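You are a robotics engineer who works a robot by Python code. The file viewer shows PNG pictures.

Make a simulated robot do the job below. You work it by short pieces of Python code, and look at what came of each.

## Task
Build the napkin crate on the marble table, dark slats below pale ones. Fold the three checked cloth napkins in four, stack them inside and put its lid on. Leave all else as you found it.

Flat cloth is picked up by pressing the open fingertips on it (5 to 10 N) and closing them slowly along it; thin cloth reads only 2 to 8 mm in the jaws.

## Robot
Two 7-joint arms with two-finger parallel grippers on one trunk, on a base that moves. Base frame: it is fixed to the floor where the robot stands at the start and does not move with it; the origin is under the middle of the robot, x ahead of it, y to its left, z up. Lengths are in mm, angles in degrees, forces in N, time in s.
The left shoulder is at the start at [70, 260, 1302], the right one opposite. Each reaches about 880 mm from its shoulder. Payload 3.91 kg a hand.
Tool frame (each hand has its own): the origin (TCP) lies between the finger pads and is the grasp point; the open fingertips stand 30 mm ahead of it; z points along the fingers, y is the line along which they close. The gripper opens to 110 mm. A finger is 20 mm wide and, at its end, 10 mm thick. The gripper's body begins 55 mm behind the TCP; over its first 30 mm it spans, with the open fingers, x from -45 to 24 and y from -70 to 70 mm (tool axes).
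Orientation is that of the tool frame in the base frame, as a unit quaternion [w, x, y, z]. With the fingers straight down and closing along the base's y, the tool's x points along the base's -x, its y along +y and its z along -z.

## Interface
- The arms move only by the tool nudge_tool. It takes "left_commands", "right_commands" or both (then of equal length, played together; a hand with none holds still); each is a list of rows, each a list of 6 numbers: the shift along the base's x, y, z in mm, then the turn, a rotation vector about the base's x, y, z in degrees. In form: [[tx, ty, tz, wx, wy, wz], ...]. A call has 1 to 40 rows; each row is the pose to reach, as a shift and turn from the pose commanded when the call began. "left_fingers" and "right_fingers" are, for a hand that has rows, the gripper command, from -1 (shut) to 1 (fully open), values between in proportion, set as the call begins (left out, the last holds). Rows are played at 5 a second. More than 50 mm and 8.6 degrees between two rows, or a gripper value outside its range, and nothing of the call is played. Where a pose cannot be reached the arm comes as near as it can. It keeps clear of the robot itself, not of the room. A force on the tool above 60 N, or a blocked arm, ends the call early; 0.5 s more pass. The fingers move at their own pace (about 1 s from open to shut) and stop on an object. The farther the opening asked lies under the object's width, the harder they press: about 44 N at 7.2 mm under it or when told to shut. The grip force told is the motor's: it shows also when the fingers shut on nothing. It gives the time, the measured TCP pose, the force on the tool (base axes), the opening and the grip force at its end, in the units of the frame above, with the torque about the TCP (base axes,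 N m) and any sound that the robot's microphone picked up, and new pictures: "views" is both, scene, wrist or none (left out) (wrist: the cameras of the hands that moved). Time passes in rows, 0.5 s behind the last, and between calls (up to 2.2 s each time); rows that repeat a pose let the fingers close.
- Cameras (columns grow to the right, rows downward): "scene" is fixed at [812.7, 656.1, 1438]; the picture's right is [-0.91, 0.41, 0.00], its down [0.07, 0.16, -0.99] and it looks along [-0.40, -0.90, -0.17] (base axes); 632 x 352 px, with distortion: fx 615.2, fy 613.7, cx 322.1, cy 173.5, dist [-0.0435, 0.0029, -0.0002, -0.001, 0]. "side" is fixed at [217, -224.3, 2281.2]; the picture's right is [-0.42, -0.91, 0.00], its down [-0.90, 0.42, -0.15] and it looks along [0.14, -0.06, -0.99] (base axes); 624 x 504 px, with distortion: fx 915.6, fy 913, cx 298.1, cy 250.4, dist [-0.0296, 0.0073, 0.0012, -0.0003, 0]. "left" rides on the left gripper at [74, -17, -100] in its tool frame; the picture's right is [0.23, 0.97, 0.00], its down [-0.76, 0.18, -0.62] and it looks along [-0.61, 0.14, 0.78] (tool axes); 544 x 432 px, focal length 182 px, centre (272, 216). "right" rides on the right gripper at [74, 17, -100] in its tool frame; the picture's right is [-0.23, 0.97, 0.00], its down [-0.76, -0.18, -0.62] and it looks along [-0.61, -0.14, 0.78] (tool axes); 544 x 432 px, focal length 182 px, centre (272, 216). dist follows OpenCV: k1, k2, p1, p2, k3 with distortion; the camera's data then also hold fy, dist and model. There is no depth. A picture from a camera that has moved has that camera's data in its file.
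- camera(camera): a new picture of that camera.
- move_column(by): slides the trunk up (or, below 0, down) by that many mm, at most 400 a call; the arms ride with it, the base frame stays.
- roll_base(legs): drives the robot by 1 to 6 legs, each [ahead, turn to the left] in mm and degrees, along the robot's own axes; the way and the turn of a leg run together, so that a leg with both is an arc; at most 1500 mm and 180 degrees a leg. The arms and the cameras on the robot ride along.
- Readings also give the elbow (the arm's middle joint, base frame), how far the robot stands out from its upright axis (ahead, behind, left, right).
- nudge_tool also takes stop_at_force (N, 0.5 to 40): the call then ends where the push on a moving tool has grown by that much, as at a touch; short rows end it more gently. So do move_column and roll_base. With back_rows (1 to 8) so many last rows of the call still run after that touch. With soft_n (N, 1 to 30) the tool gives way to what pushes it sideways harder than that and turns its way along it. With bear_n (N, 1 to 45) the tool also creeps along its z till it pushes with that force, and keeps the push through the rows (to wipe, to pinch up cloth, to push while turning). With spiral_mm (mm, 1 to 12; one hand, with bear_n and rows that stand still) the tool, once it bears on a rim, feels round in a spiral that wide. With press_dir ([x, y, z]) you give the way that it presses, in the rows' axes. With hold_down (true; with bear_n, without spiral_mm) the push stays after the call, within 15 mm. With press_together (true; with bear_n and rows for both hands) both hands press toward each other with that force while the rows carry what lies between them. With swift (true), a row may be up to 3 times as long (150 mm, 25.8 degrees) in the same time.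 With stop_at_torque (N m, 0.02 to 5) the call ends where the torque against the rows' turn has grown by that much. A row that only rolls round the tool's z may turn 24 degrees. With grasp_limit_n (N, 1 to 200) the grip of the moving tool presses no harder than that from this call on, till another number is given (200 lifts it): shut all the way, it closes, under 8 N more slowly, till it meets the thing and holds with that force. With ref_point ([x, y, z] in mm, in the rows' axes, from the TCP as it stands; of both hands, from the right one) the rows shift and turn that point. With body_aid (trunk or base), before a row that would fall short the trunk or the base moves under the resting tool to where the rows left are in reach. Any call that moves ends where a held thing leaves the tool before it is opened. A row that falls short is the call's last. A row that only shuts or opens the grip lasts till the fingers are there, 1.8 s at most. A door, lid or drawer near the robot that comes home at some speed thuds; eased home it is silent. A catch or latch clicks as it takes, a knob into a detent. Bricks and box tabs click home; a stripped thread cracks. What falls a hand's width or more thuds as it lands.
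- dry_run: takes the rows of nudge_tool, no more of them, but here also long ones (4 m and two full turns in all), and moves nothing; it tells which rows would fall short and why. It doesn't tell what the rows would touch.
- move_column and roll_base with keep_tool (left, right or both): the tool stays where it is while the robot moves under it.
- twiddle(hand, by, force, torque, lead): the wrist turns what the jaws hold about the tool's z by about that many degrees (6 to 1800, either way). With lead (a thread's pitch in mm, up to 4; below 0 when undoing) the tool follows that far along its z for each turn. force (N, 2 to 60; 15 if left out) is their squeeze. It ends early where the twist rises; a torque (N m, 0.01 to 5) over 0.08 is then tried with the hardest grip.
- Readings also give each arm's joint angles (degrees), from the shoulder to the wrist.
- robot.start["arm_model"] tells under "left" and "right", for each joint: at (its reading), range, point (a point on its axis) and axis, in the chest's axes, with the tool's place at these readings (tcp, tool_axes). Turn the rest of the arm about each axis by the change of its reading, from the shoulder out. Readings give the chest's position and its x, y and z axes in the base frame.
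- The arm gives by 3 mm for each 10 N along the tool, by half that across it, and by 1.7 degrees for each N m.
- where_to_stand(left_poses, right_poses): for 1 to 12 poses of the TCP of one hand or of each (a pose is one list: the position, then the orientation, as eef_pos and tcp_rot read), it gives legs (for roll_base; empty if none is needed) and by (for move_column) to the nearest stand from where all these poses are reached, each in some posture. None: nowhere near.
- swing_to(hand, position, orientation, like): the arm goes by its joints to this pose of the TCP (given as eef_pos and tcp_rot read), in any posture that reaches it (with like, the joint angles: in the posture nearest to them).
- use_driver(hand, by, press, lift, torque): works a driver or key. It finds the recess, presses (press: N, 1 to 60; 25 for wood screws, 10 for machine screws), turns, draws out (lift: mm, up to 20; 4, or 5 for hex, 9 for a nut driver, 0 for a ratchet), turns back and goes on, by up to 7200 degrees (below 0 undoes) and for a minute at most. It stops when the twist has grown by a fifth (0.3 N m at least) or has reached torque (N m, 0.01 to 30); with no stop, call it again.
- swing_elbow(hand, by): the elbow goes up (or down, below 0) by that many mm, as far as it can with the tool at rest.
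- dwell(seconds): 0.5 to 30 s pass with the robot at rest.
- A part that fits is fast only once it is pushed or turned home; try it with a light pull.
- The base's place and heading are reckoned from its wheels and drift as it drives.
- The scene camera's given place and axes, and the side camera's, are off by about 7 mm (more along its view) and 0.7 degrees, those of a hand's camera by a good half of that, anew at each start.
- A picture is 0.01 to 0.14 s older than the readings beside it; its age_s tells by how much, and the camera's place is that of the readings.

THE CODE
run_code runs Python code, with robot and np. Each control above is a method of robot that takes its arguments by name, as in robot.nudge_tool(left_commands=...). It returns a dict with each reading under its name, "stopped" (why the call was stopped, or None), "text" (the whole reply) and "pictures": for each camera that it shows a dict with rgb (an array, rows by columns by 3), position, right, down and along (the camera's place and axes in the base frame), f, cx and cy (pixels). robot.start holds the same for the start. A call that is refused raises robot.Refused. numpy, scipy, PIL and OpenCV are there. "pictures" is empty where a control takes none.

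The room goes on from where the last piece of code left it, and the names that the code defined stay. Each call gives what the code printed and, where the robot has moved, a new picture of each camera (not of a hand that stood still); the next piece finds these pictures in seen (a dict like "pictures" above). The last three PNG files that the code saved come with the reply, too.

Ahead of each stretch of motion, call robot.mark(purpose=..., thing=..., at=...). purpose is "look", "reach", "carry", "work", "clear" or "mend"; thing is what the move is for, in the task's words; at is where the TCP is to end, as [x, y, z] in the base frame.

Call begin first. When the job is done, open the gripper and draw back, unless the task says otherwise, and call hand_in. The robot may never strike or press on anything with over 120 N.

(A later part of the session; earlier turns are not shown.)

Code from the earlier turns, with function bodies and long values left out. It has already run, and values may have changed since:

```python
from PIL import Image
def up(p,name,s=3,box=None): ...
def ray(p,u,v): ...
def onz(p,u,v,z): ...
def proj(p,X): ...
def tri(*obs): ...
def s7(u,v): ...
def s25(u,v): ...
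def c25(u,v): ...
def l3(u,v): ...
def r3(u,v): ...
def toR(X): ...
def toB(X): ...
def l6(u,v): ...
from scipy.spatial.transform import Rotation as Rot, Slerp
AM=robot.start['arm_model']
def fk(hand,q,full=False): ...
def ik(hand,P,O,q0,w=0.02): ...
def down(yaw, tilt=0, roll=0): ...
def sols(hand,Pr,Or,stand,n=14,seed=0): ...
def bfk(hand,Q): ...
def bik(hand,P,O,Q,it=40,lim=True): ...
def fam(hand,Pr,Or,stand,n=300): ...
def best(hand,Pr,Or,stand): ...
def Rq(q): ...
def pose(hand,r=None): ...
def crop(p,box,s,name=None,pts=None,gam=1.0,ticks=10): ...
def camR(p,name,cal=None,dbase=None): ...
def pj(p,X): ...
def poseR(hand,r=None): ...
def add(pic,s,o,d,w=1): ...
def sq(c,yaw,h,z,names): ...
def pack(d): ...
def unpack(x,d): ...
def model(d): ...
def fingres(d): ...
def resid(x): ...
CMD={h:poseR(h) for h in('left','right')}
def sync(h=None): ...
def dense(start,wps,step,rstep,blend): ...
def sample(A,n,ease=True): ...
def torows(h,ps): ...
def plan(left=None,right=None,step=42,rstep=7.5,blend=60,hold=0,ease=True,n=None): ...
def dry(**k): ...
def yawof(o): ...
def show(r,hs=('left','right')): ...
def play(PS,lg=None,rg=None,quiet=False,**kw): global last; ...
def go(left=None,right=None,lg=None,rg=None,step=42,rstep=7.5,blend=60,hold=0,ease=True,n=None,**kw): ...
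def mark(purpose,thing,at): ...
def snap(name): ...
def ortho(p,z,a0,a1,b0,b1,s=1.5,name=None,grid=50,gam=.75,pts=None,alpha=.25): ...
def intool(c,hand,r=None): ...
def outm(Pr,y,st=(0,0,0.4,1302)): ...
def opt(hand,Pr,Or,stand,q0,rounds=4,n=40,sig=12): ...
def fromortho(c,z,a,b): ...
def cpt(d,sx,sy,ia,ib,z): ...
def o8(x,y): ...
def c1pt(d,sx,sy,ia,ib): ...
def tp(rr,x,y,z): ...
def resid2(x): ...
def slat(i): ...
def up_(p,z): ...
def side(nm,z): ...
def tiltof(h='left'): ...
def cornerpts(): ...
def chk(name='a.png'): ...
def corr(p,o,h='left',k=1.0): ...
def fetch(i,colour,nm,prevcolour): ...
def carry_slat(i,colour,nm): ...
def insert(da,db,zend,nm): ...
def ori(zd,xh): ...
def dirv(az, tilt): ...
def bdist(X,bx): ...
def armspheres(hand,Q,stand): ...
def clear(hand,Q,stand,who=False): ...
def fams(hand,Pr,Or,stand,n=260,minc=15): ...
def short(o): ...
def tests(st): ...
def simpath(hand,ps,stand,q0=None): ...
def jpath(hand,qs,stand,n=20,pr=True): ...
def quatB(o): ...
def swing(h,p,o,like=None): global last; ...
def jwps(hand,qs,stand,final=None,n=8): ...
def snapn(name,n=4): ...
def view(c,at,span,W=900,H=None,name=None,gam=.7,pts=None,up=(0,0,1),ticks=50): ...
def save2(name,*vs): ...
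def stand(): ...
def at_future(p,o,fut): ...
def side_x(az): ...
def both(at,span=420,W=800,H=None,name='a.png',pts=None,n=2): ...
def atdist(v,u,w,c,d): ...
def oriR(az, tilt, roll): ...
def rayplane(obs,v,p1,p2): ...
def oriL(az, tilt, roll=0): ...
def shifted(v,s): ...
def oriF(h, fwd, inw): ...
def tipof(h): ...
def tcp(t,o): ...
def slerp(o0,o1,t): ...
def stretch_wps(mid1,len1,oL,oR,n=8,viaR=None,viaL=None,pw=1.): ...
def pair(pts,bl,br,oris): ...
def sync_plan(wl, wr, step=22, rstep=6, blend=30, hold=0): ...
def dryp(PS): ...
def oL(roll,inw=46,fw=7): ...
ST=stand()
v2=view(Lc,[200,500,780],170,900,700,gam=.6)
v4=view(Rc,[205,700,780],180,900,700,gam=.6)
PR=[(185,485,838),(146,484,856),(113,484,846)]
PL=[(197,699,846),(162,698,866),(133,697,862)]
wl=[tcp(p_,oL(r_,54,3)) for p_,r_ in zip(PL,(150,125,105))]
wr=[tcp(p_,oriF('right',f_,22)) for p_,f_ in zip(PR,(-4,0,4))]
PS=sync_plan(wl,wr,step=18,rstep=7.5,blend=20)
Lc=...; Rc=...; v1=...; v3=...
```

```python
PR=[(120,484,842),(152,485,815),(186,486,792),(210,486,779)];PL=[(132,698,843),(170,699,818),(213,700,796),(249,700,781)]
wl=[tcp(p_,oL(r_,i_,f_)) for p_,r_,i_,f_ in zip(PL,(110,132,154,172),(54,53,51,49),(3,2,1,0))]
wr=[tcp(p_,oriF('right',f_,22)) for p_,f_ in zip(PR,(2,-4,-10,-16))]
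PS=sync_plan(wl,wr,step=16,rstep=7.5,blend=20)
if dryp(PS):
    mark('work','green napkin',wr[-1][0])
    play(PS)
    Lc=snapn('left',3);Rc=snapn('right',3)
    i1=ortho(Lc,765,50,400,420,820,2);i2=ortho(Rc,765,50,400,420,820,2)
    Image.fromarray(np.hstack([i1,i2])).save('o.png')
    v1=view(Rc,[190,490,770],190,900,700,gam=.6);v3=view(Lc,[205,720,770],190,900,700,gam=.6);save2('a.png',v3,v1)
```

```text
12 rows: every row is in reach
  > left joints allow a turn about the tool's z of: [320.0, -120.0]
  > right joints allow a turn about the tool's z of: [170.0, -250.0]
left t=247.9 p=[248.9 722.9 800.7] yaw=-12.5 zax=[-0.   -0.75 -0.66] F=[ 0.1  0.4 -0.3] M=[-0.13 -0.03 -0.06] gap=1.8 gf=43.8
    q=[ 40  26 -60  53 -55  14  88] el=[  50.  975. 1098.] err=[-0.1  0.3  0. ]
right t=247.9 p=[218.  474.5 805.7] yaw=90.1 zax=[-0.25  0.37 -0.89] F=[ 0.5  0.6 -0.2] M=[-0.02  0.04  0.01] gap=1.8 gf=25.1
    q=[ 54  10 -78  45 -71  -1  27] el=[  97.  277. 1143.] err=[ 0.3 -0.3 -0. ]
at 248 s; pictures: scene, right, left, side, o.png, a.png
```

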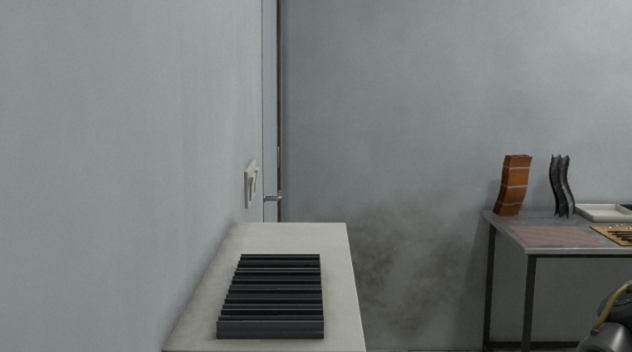

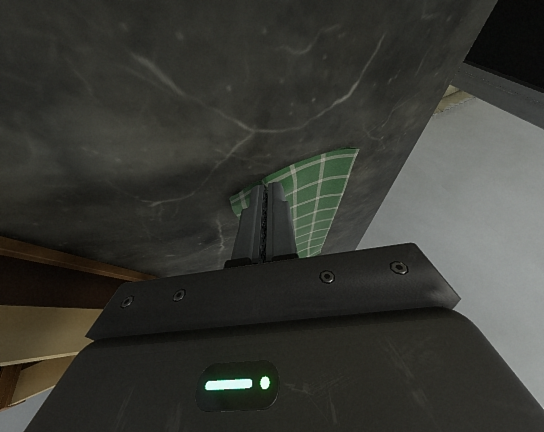

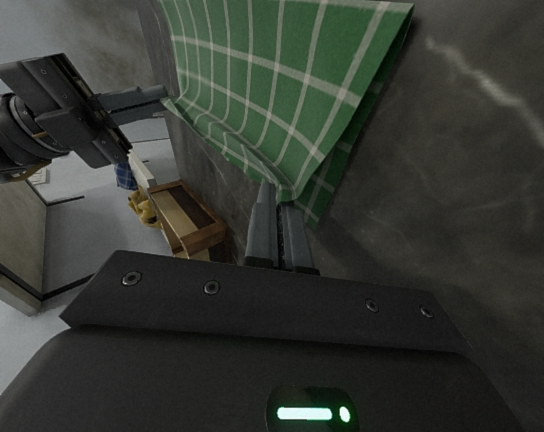

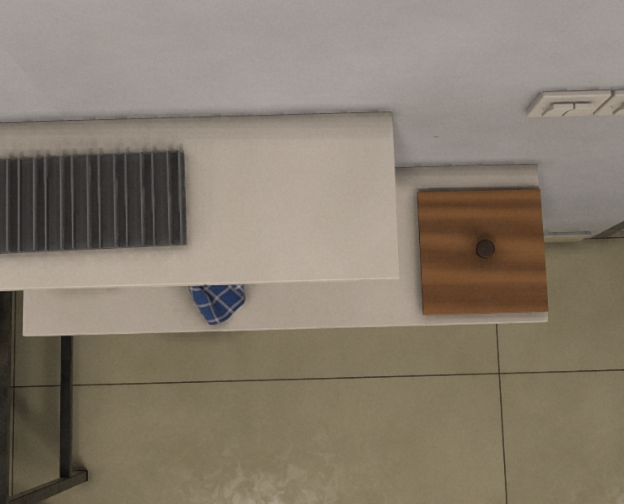

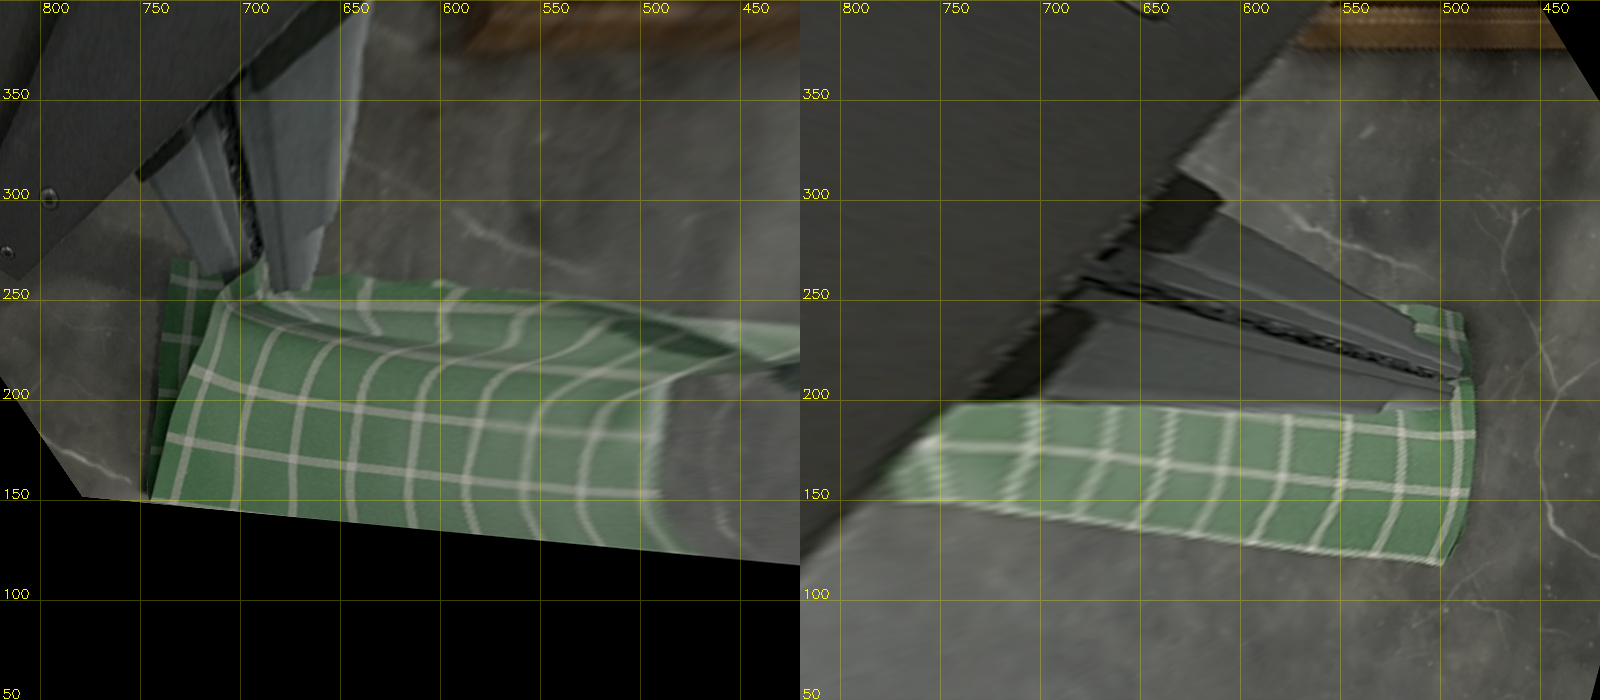

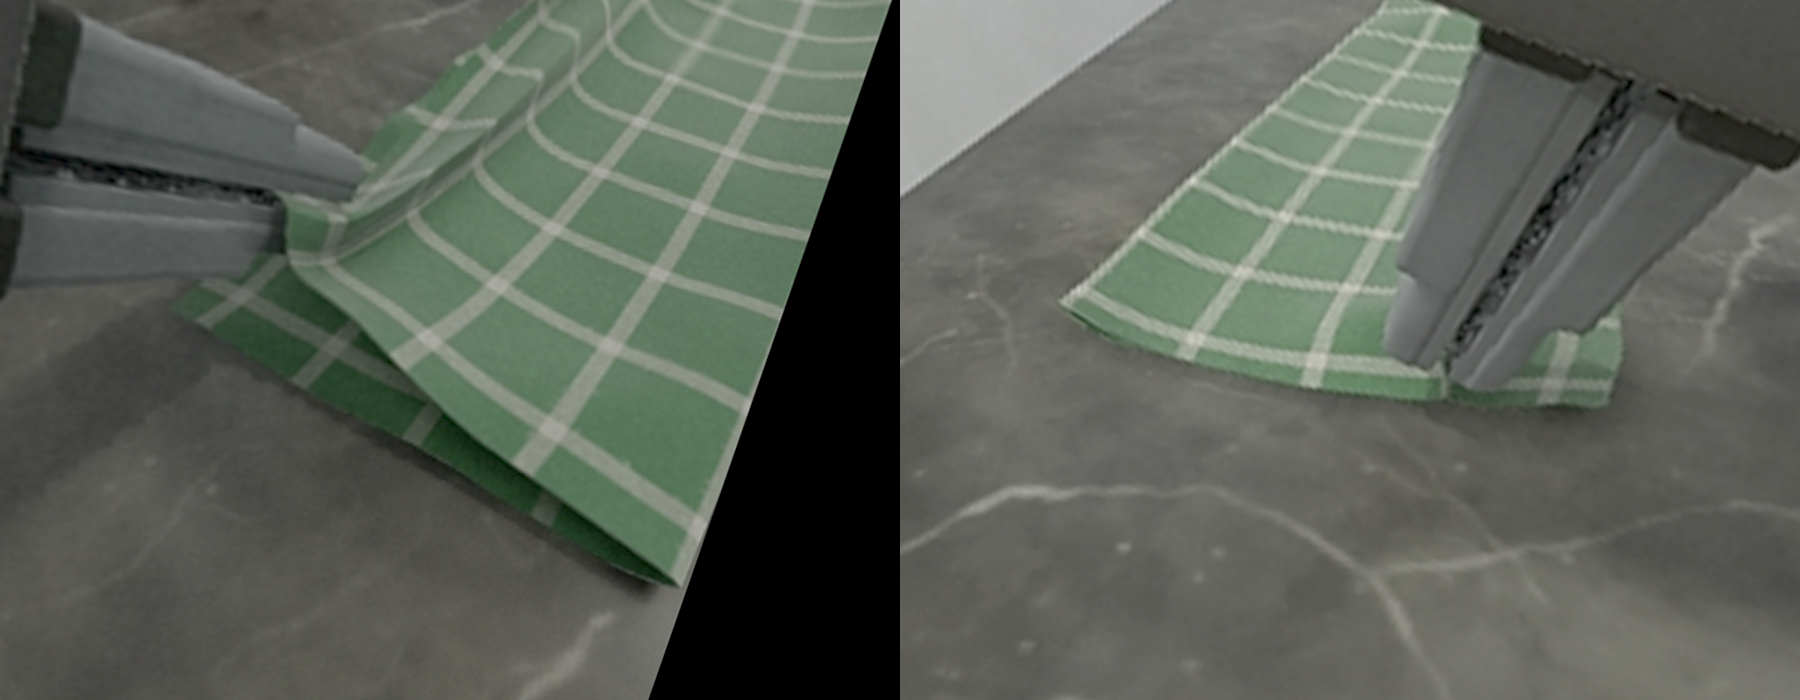

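```python
print(AM['right']['point'],AM['right']['tcp'])
print('pinch')
for yw in (-5,175):
    print(yw,short(fams('right',*tcp([197,613,764],down(yw)),ST)))
for st in [(-271,587,-2,1360),(-271,587,28,1360),(-271,587,28,1260),(-160,585,-2,1360),(-160,585,-2,1260),(-165,600,20,1360),(-165,600,20,1280)]:
    print(st)
    for yw in (0,180):
        print('   ',yw,[short(fams('right',*tcp(t_,down(yw)),st,n=120)) for t_ in ([471,640,890],[471,435,783])])
```

```text
[[69.8, -187.4, 0.1], [69.8, -259.7, 0.2], [58.3, -333.7, 85.5], [60.9, -501.8, 292.5], [278.1, -415.0, 282.8], [314.7, -463.1, 234.2], [314.7, -463.1, 179.2]] [314.8, -462.9, 44.2]
pinch
-5 DN12(q7 120) IN12(q7 122)
175 DN12(q7 -60) IN12(q7 -52)
(-271, 587, -2, 1360)
    0 ['--', '--']
    180 ['--', '--']
(-271, 587, 28, 1360)
    0 ['OUT5(q7 -105) DN29(q7 65) IN6(q7 152)', 'OUT6(q7 -119) DN36(q7 28) IN21(q7 135)']
    180 ['OUT5(q7 77) DN29(q7 -116) IN6(q7 -28)', 'OUT6(q7 62) DN29(q7 -136) IN21(q7 -47)']
(-271, 587, 28, 1260)
    0 ['OUT17(q7 -104) DN11(q7 -38) IN7(q7 138)', 'OUT23(q7 -126) DN17(q7 -48) IN24(q7 141)']
    180 ['OUT17(q7 78) DN11(q7 142) IN18(q7 -28)', 'OUT22(q7 56) DN16(q7 -127) IN25(q7 -43)']
(-160, 585, -2, 1360)
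    0 ['--', 'DN16(q7 30)']
    180 ['--', 'DN16(q7 -144)']
(-160, 585, -2, 1260)
    0 ['--', 'OUT0(q7 -83) DN19(q7 71) IN18(q7 142)']
    180 ['--', 'OUT0(q7 44) DN18(q7 -109) IN20(q7 -40)']
(-165, 600, 20, 1360)
    0 ['OUT0(q7 -125) DN10(q7 12) IN13(q7 153)', 'OUT15(q7 -131) DN26(q7 58) IN18(q7 151)']
    180 ['OUT1(q7 56) DN11(q7 -144) IN24(q7 -17)', 'OUT15(q7 45) DN27(q7 -123) IN9(q7 -23)']
(-165, 600, 20, 1280)
    0 ['IN8(q7 160)', 'OUT12(q7 -140) DN8(q7 22) IN0(q7 164)']
    180 ['IN22(q7 -10)', 'OUT11(q7 43) DN7(q7 -165) IN0(q7 -16)']
at 248 s; pictures: none, as the robot has not moved
```

```python
oR_=CMD['right'][1];oL_=CMD['left'][1]
mark('clear','green napkin',tcp([250,486,790],oR_)[0])
PRs=[tcp(p_,oR_) for p_ in [(212,486,777),(217,486,778),(226,486,780),(238,486,781),(250,486,783),(258,486,790)]]
PLs=[tcp(p_,oL_) for p_ in [(255,701,780),(256,703,780),(256,711,782),(256,724,786),(256,738,792),(254,748,802)]]
play({'left':PLs,'right':PRs},lg=13,rg=36)
Lc=snapn('left',3);Rc=snapn('right',3)
i1=ortho(Lc,765,50,400,420,820,2);i2=ortho(Rc,765,50,400,420,820,2)
Image.fromarray(np.hstack([i1,i2])).save('o.png')
v1=view(Rc,[210,490,770],190,900,700,gam=.6);v3=view(Lc,[215,720,770],190,900,700,gam=.6);save2('a.png',v3,v1)
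```

```text
  > left joints allow a turn about the tool's z of: [320.0, -110.0]
  > right joints allow a turn about the tool's z of: [150.0, -240.0]
left t=249.7 p=[253.5 770.9 821.8] yaw=-12.4 zax=[-0.   -0.75 -0.66] F=[ 0.1  0.5 -0.5] M=[-0.09  0.   -0.03] gap=12.6 gf=0.1
    q=[ 41  31 -59  55 -59  16  88] el=[  46. 1009. 1114.] err=[-0.5  0.3  0.1]
right t=249.7 p=[266.  474.  816.2] yaw=90.1 zax=[-0.26  0.37 -0.89] F=[-0.3  0.3 -0.2] M=[-0.02 -0.02 -0.01] gap=36.0 gf=0.1
    q=[  63   -4 -108   18  -64   32   27] el=[ 120.  367. 1178.] err=[ 0.4 -0.7 -0.5]
at 250 s; pictures: scene, right, left, side, o.png, a.png
```

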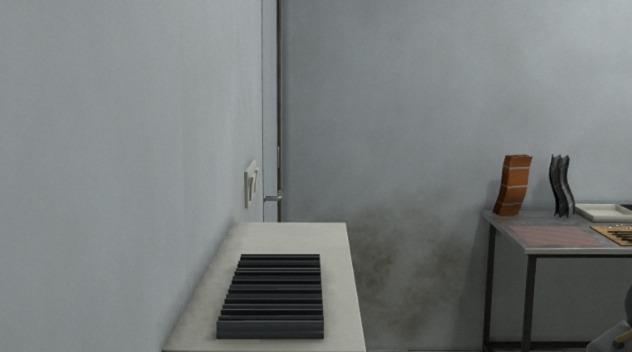

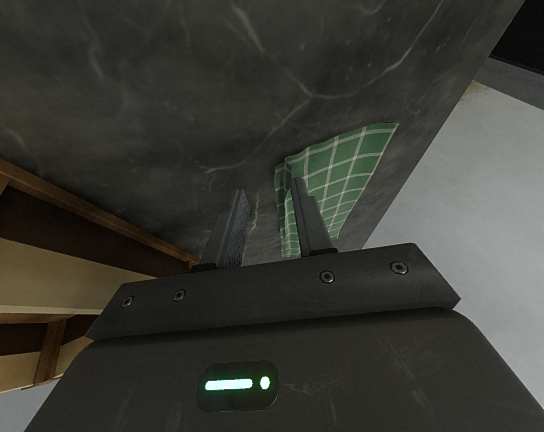

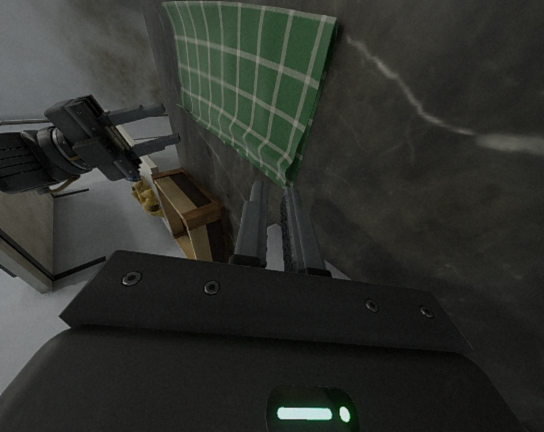

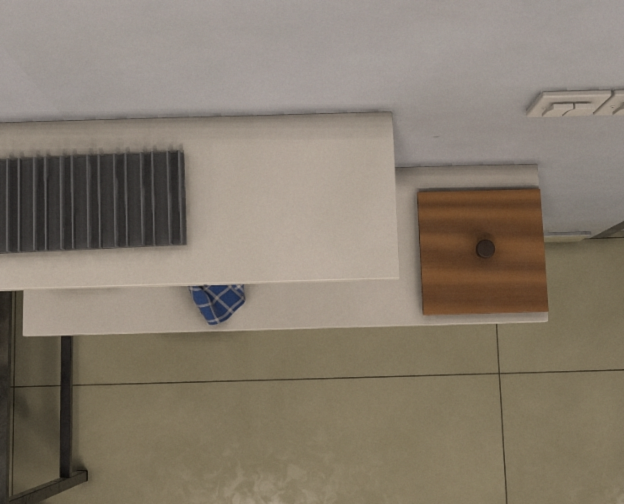

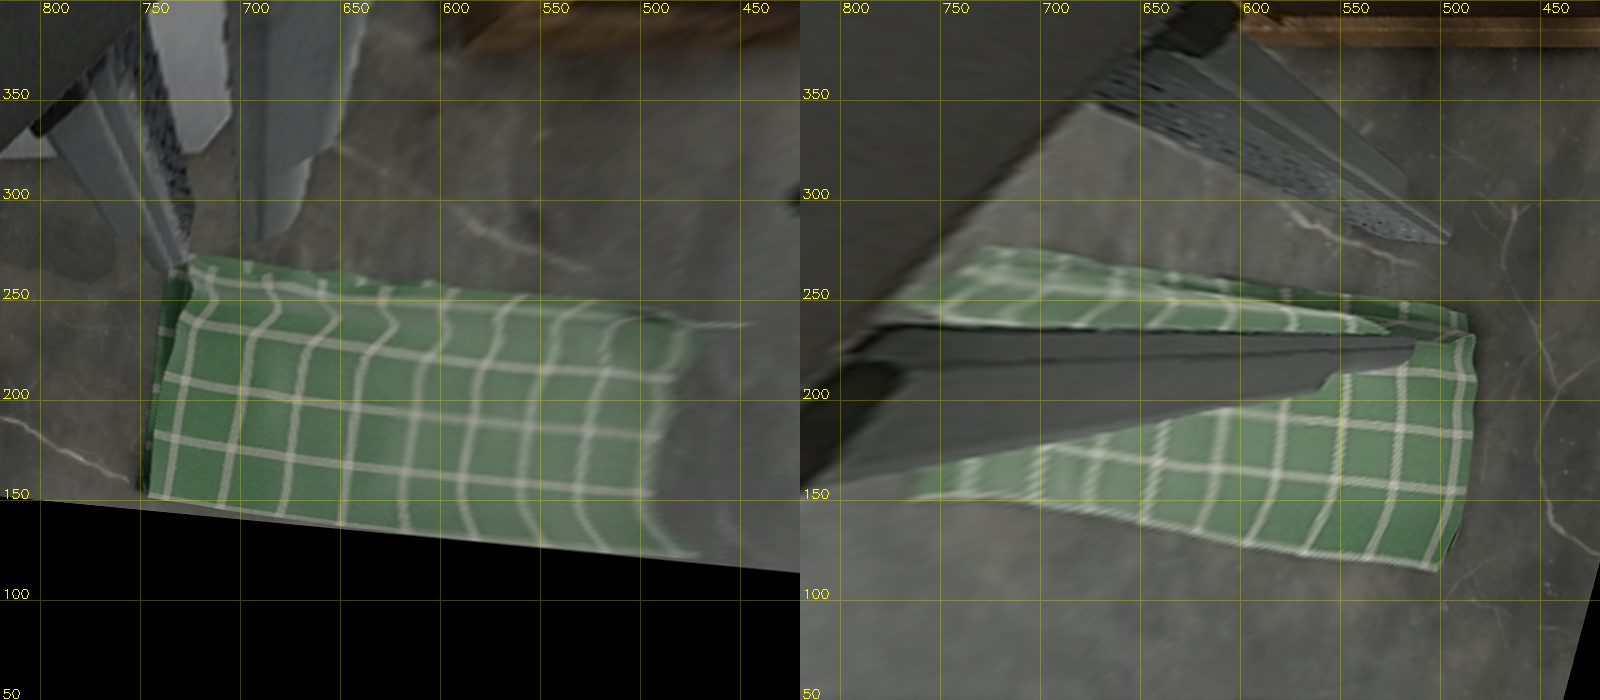

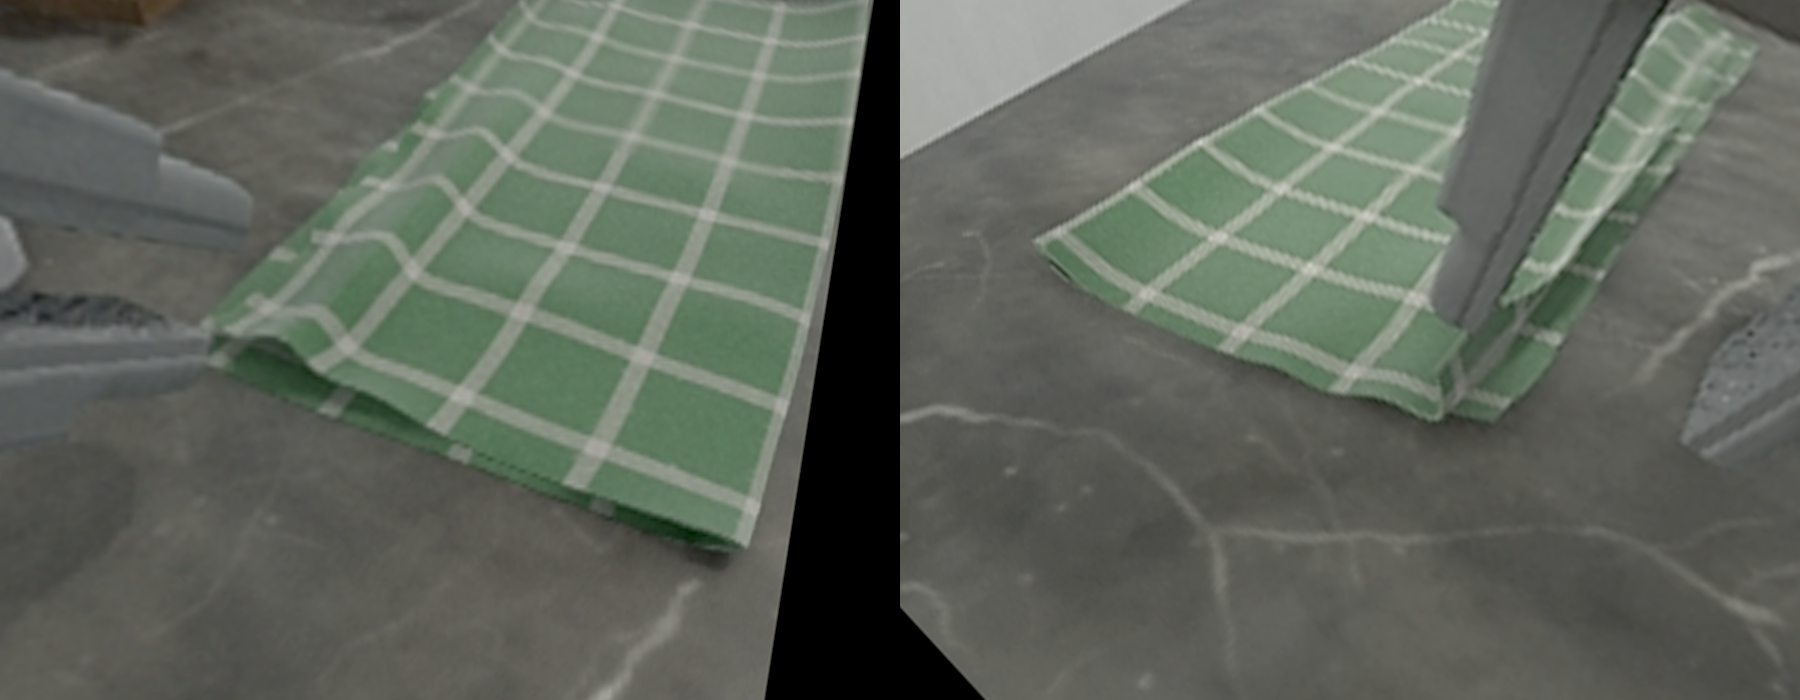

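```python
FUT=(-271.6,587.3,28.0,1359.5)
hov=tcp([196,615,850],down(-6.5))
pre=at_future(*hov,FUT);print(pre[0])
wr=[tcp([268,490,781],oriF('right',-6,20)),tcp([284,492,777],oriF('right',4,16)),tcp([292,488,800],oriF('right',8,12)),(np.array([255,455,865.]),slerp(oriF('right',8,12),pre[1],.35)),pre]
wr[2]=tcp([294,488,800],oriF('right',8,12))
# right camera side: yaw 90 -> pre
print(yawof(pre[1]))
wl=[tcp([235,785,850],oriL(-85,55,150)),tcp([150,830,905],oriL(-55,72,70))]
PS=plan(left=wl,right=wr,step=30,blend=25)
ok=dryp(PS)
for h in PS:
    Q=simpath(h,PS[h],stand());print(Q[::3].round().astype(int));print(clear(h,Q[:,:7],stand(),True))
```

```text
[146.96 376.62 880.  ]
-36.593505042178286
23 rows: right hand would fall short: row 20, 21, 22, 23 (row 20: joint 5, 7 at its end (1 is at the shoulder); short by 4.0 mm and 2.0 degrees; another posture of the arm reaches the last pose; with body_aid the robot looks for a place from which the rows are in reach)
[[ 40  32 -58  57 -58  16  87   0]
 [ 36  40 -55  69 -55  19  79   0]
 [ 31  46 -53  80 -48  17  72   0]
 [ 24  50 -51  89 -39  13  64   0]
 [ 17  54 -49  96 -29  10  54   0]
 [ 10  57 -48 101 -18  10  42   0]
 [  4  59 -48 104  -9  12  30   0]
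 [ -1  61 -48 105   0  16  18   0]]
{'lwall': 54, 'table': 59, 'box': 26}
[[ 59   0 -79  20 -70   4  14   0]
 [ 51  12 -68  57 -61 -29  22   0]
 [ 48  14 -62  67 -68 -39  46   0]
 [ 46  15 -56  73 -78 -47  74   0]
 [ 45  17 -57  80 -84 -47 105   9]
 [ 51  22 -71  88 -84 -40 138   6]
 [ 55  26 -79  94 -84 -34 166   3]
 [ 53  28 -77  99 -84 -33 172  67]]
{'crate': 40}
at 250 s; pictures: scene, side
```

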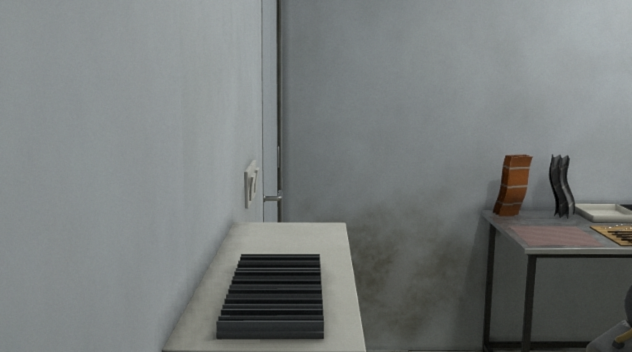

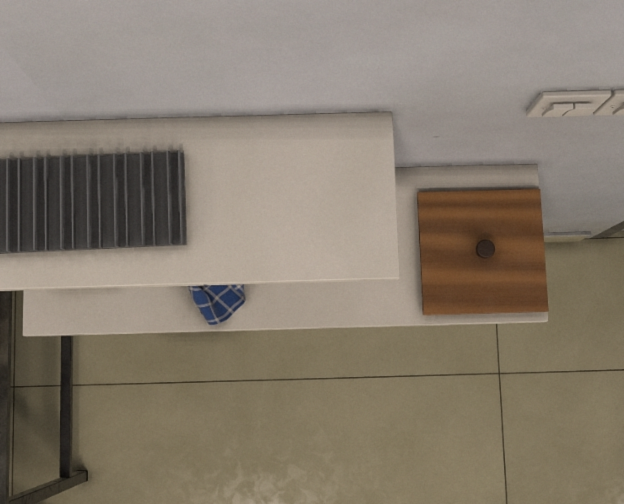

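```python
for st in [(-271.6,587.3,28,1360),(-271.6,587.3,28,1420)]:
  for yw in (-6.5,173.5):
    for tl in (0,8):
        o_=down(-6.5,tl)@Rot.from_euler('z',0 if yw<0 else 180,degrees=True).as_matrix()
        o2=down(0,tl)@Rot.from_euler('z',0 if yw<0 else 180,degrees=True).as_matrix()
        print(st[3],yw,tl,[short(fams('right',*tcp(t_,oo),st,n=150)) for t_,oo in (([196,615,850],o_),([196,615,764],o_),([230,630,900],o_),([471,640,890],o2),([471,435,783],o2))])
print(fams('right',*tcp([196,615,850],down(173.5)),FUT))
print(fams('right',*tcp([471,640,890],down(180)),FUT))
```

```text
1360 -6.5 0 ['DN2(q7 35) IN15(q7 -155)', 'DN19(q7 48) IN4(q7 168)', 'IN14(q7 -158)', 'OUT4(q7 -105) DN28(q7 64) IN6(q7 152)', 'OUT5(q7 -119) DN36(q7 28) IN21(q7 135)']
1360 -6.5 8 ['DN8(q7 52) IN19(q7 -149)', 'DN24(q7 55) IN7(q7 -164)', 'DN0(q7 45) IN21(q7 -150)', 'OUT12(q7 -108) DN30(q7 77) IN20(q7 143)', 'OUT28(q7 -117) DN42(q7 45) IN36(q7 135)']
1360 173.5 0 ['DN3(q7 -136) IN25(q7 21)', 'DN19(q7 -136) IN29(q7 9)', 'IN25(q7 21)', 'OUT4(q7 76) DN29(q7 -117) IN6(q7 -28)', 'OUT5(q7 60) DN30(q7 -141) IN20(q7 -47)']
1360 173.5 8 ['DN8(q7 -126) IN21(q7 29)', 'DN24(q7 -123) IN25(q7 11)', 'DN0(q7 -129) IN22(q7 29)', 'OUT11(q7 107) DN31(q7 -104) IN24(q7 -25)', 'OUT28(q7 62) DN42(q7 -129) IN37(q7 -48)']
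1420 -6.5 0 ['DN14(q7 42) IN6(q7 -165)', 'DN27(q7 103) IN18(q7 151)', 'DN6(q7 34) IN12(q7 -160)', 'DN21(q7 21)', '--']
1420 -6.5 8 ['DN19(q7 52) IN11(q7 -160)', 'DN36(q7 103) IN22(q7 150)', 'DN11(q7 51) IN14(q7 -158)', 'OUT19(q7 -94) DN32(q7 66) IN11(q7 143)', 'OUT4(q7 -121) DN32(q7 4) IN19(q7 140)']
1420 173.5 0 ['DN14(q7 -137) IN28(q7 11)', 'DN28(q7 -78) IN33(q7 -4)', 'DN6(q7 -137) IN23(q7 13)', 'DN19(q7 -146)', '--']
1420 173.5 8 ['DN19(q7 -126) IN21(q7 21)', 'DN37(q7 -71) IN32(q7 -2)', 'DN11(q7 -129) IN23(q7 22)', 'OUT19(q7 83) DN32(q7 -114) IN18(q7 -29)', 'OUT4(q7 58) DN27(q7 -144) IN19(q7 -39)']
{'DN': (3, array([   5,    0,  -12,  107,    2, -112, -136]), array([-36, 426, 985]), 30), 'IN': (25, array([  78,   25, -120,  104,  -58,  -19,   21]), array([ 278,  433, 1269]), 155)}
{'OUT': (4, array([ 77,   3, 142,  18,  54,  41,  76]), array([ 250,  525, 1252]), 82), 'DN': (29, array([  54,    8,    1,   32,  -43,  -85, -116]), array([ 221,  493, 1164]), 82), 'IN': (6, array([  77,    5, -140,   18,  -54,   41,  -28]), array([ 238,  553, 1253]), 82)}
at 250 s; pictures: none, as the robot has not moved
```

```python
def dn2(yw,tl=0):  # camera on the far side, closing along b (turned by yw), fingers lean ahead by tl
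    return down(yw,tl)@Rot.from_euler('z',180,degrees=True).as_matrix()
hov=tcp([196,615,850],dn2(-6.5,3));pre=at_future(*hov,FUT)
wr=[tcp([268,490,781],oriF('right',-6,20)),tcp([284,492,777],oriF('right',4,16)),tcp([294,488,800],oriF('right',8,12)),(np.array([250,455,868.]),slerp(oriF('right',8,12),pre[1],.4)),pre]
wl=[tcp([235,785,850],oriL(-85,55,150)),tcp([160,815,905],oriL(-55,66,85))]
PS=plan(left=wl,right=wr,step=28,blend=22)
if dryp(PS):
    mark('clear','green napkin',pre[0])
    play(PS,lg=32,rg=36)
    Lc=snapn('left',3);Rc=snapn('right',3)
    i1=ortho(Lc,765,50,400,420,820,2);i2=ortho(Rc,765,50,400,420,820,2)
    Image.fromarray(np.hstack([i1,i2])).save('o.png')
```

```text
13 rows: every row is in reach
  > left joints allow a turn about the tool's z of: [210.0, -140.0]
  > right joints allow a turn about the tool's z of: [150.0, -200.0]
left t=252.8 p=[143.5 837.8 917.5] yaw=-57.1 zax=[ 0.52 -0.75 -0.41] F=[ 0.   0.7 -0.6] M=[-0.11 -0.06 -0.07] gap=31.8 gf=0.1
    q=[  3  61 -50 109  -4   6  33] el=[-150. 1162. 1155.] err=[-0.8  0.4  0.3]
right t=252.8 p=[145.6 377.2 879.5] yaw=143.1 zax=[ 0.05 -0.04 -1.  ] F=[-0.2  0.  -0.1] M=[ 0.01 -0.05 -0.01] gap=36.0 gf=0.1
    q=[  69   27 -105  104  -72  -27   20] el=[ 107.  166. 1224.] err=[-0.1 -0.3 -0.5]
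at 253 s; pictures: scene, right, left, side, o.png
```

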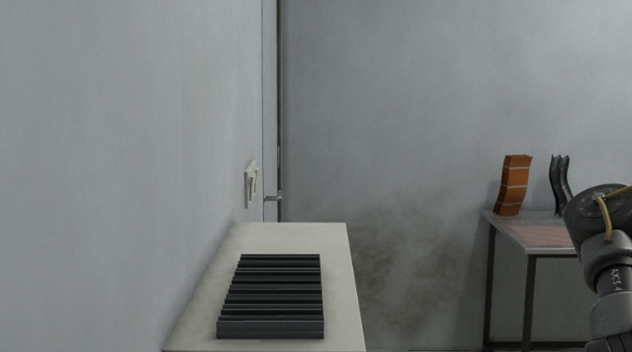

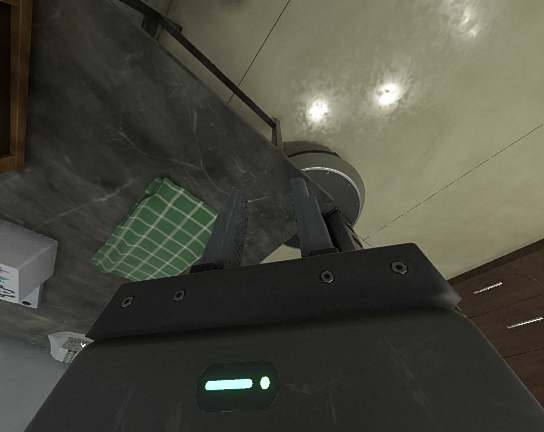

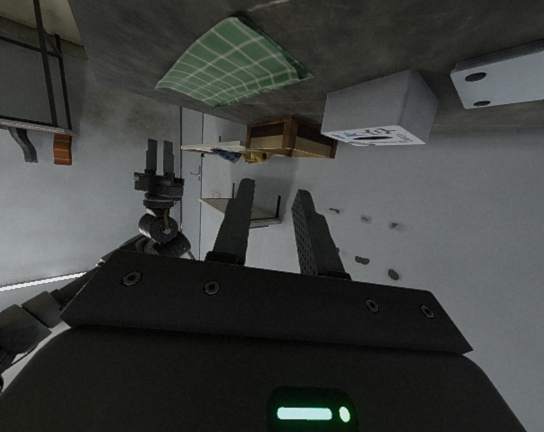

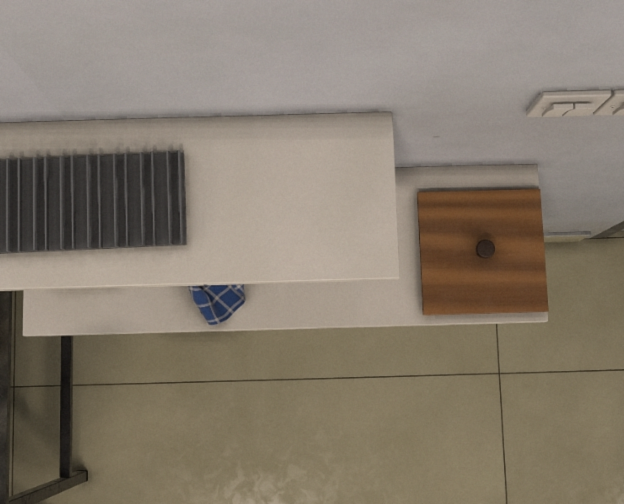

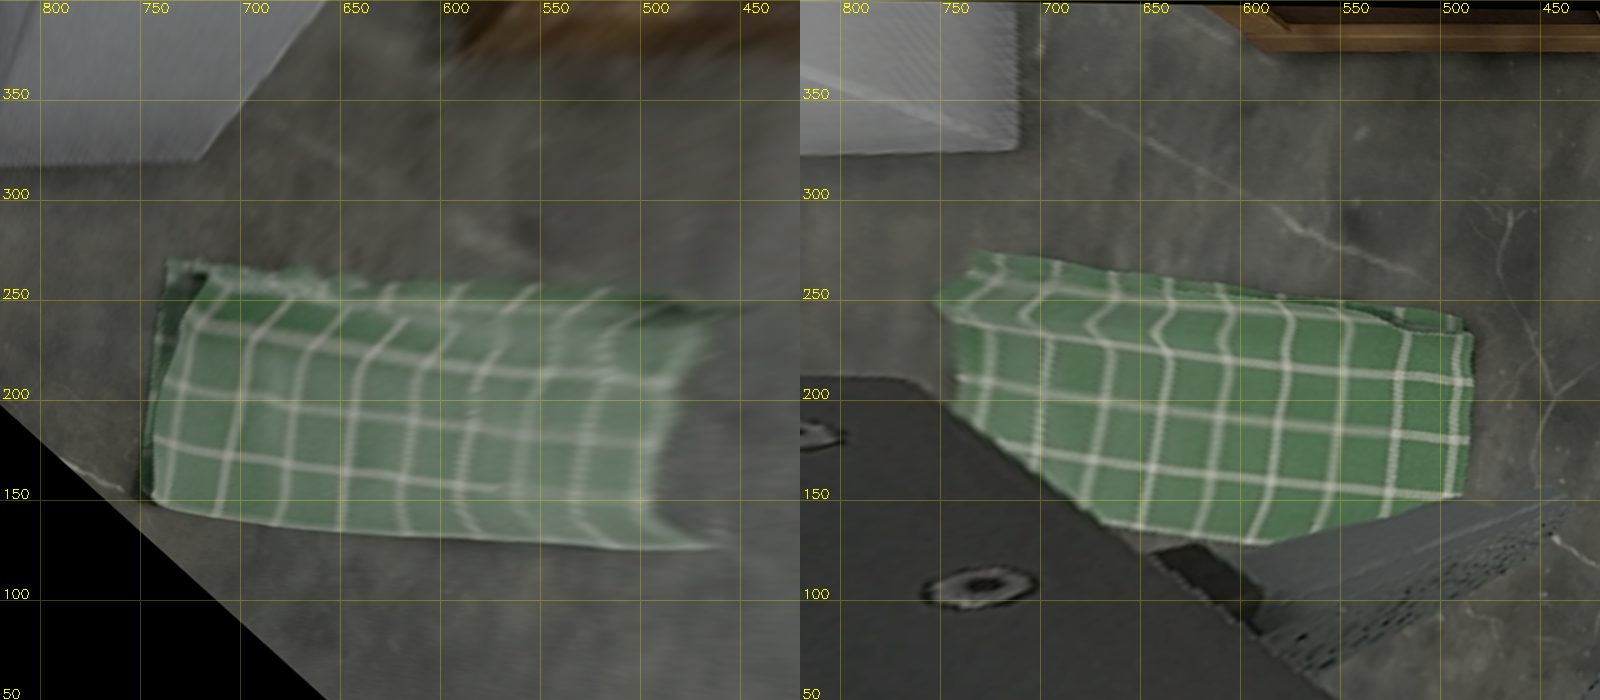

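```python
Lc=snapn('left',6);Rc=snapn('right',6)
v1=view(Rc,[215,510,770],170,900,700,gam=.6);v3=view(Lc,[215,510,770],200,900,700,gam=.6);save2('a.png',v3,v1)
```

```text
at 253 s; pictures: a.png
```

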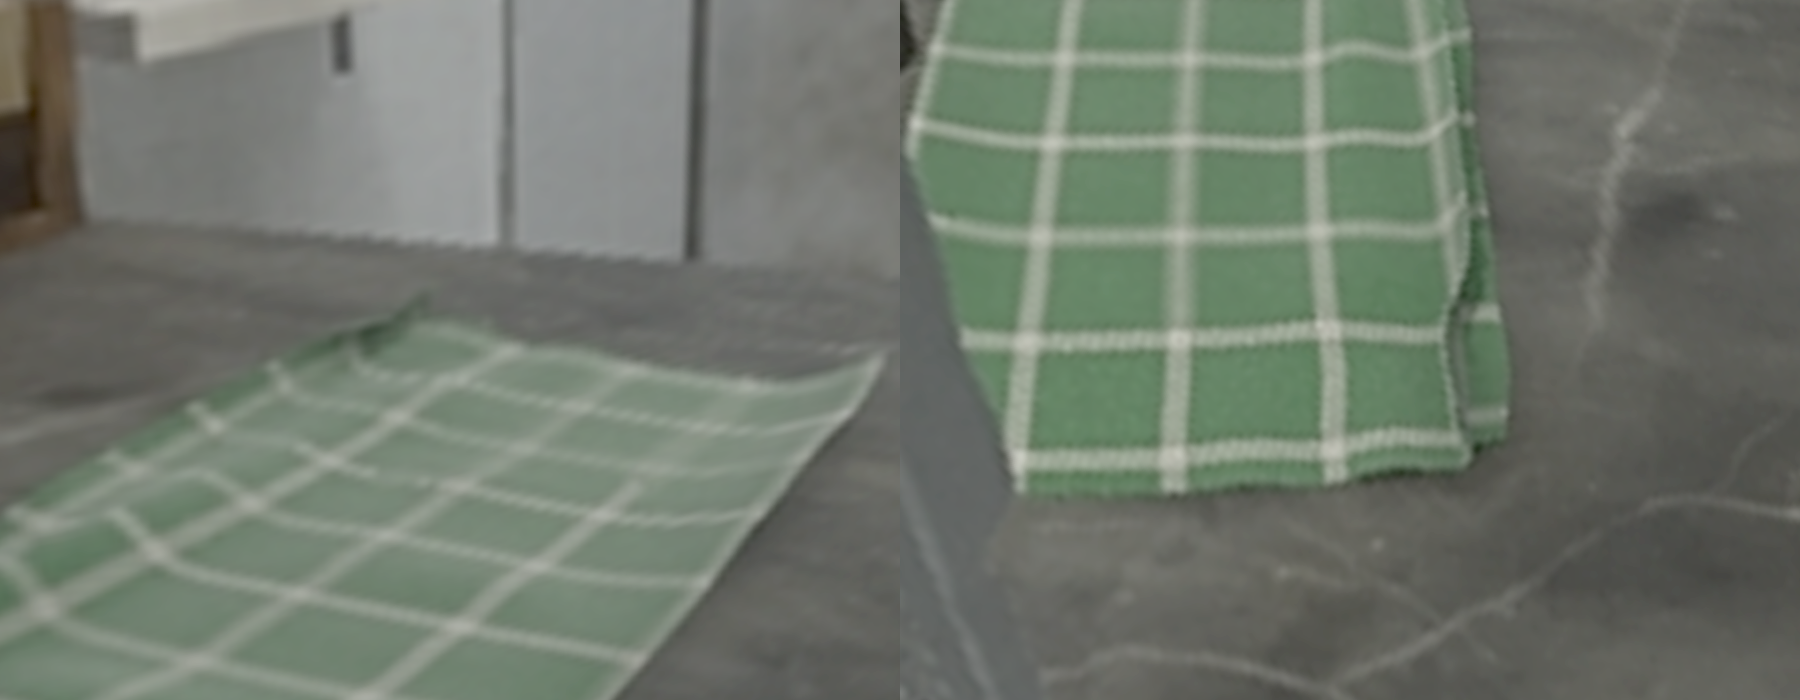

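```python
mark('reach','green napkin',hov[0])
last=robot.roll_base(legs=[[0,30]]);sync();show(last);ST=stand();print(ST)
Rc=snapn('right',4);Lc=snapn('left',2)
i1=ortho(Lc,765,50,400,420,820,2);i2=ortho(Rc,765,50,400,420,820,2)
Image.fromarray(np.hstack([i1,i2])).save('o.png')
```

```text
left t=254.9 p=[ -41.5 1014.3  916.7] yaw=-26.5 zax=[ 0.83 -0.38 -0.41] F=[-0.6  0.6 -0.8] M=[-0.07 -0.13 -0.06] gap=31.8 gf=0.0
    q=[  3  61 -50 109  -4   6  33] el=[-459. 1144. 1155.] err=[0. 0. 0.]
right t=254.9 p=[195.  618.3 879.5] yaw=174.2 zax=[ 0.06 -0.01 -1.  ] F=[-0.7 -0.3 -0.3] M=[ 0.06 -0.09  0.  ] gap=36.0 gf=0.0
    q=[  69   27 -105  104  -72  -27   20] el=[ 268.  417. 1224.] err=[0. 0. 0.]
(np.float64(-271.42043251819115), np.float64(586.9311022697963), 28.510570655578746, np.float64(1358.5))
at 255 s; pictures: scene, right, left, side, o.png
```

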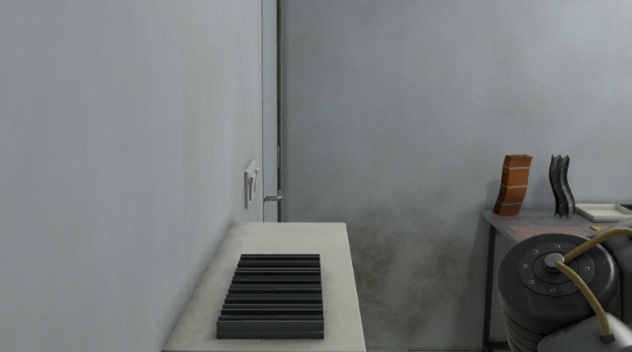

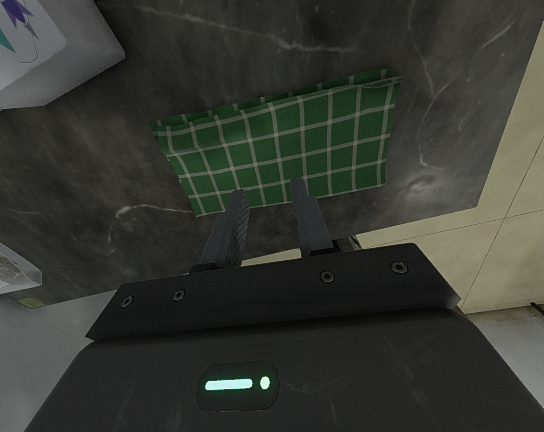

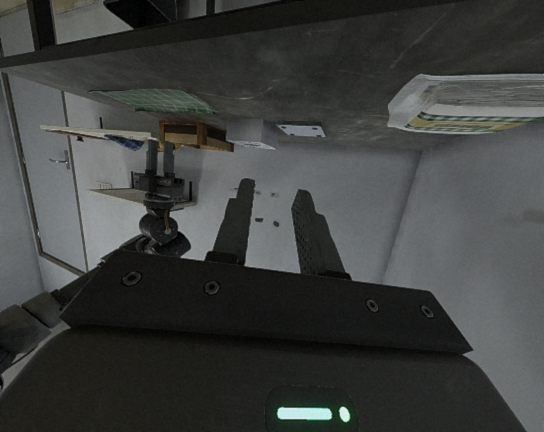

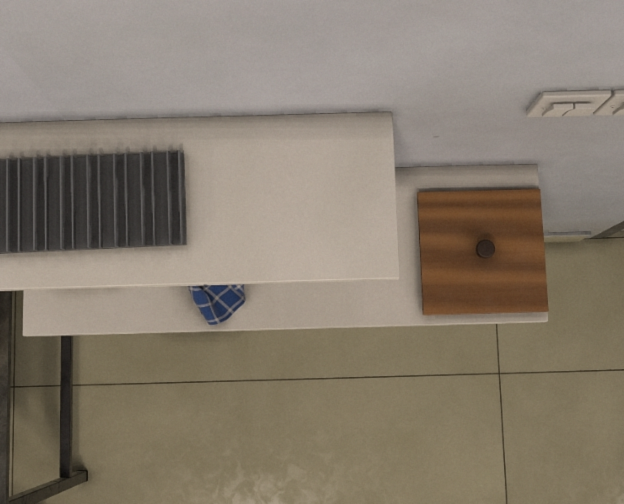

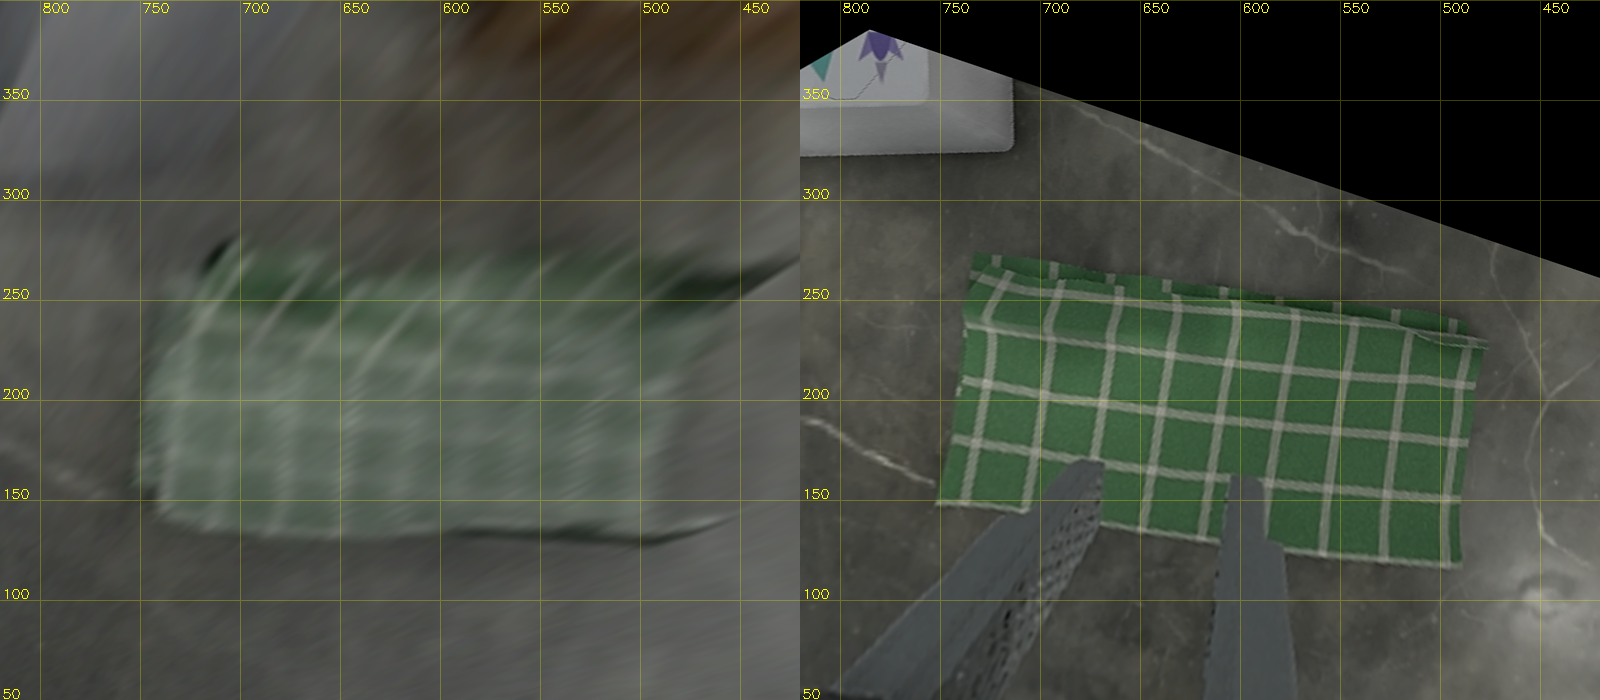

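```python
oP=dn2(-6.7,2)
mark('reach','green napkin',tcp([196,612.5,765],oP)[0])
go(right=[tcp([196,612.5,800],oP),tcp([196,612.5,768],oP)],rg=40,step=26,blend=20,quiet=True)
mark('work','green napkin',tcp([196,612.5,765],oP)[0])
go(right=[CMD['right']],n=1,hold=4,bear_n=7)
Rc=snap('right');v0=view(Rc,[196,612,770],150,800,600,gam=.6)
go(right=[CMD['right']],n=1,hold=10,bear_n=7,rg=0,grasp_limit_n=7)
Rc=snapn('right',3);v1=view(Rc,[196,612,770],150,800,600,gam=.6);save2('a.png',v0,v1)
ortho(Rc,765,50,330,420,820,2,'o.png');
```

```text
> right joints allow a turn about the tool's z of: [190.0, -190.0]
right t=257.7 p=[195.2 612.4 791.8] yaw=173.2 zax=[ 0.04 -0.   -1.  ] F=[-0.2 -1.5  7.8] M=[-0.07 -0.02  0.01] gap=39.9 gf=0.4
    q=[  60   26 -106   89  -59  -29    5] el=[ 244.  413. 1172.] err=[ 0.2 -0.3 -6.2]
  > right joints allow a turn about the tool's z of: [180.0, -190.0]
right t=262.5 p=[194.6 613.  791.9] yaw=173.4 zax=[ 0.03 -0.   -1.  ] F=[-0.5 -0.   5.9] M=[ 0.08 -0.07  0.  ] gap=2.1 gf=17.1
    q=[  60   26 -106   89  -59  -28    5] el=[ 243.  413. 1172.] err=[-0.6  0.6  0.1]
at 263 s; pictures: scene, right, side, a.png, o.png
```

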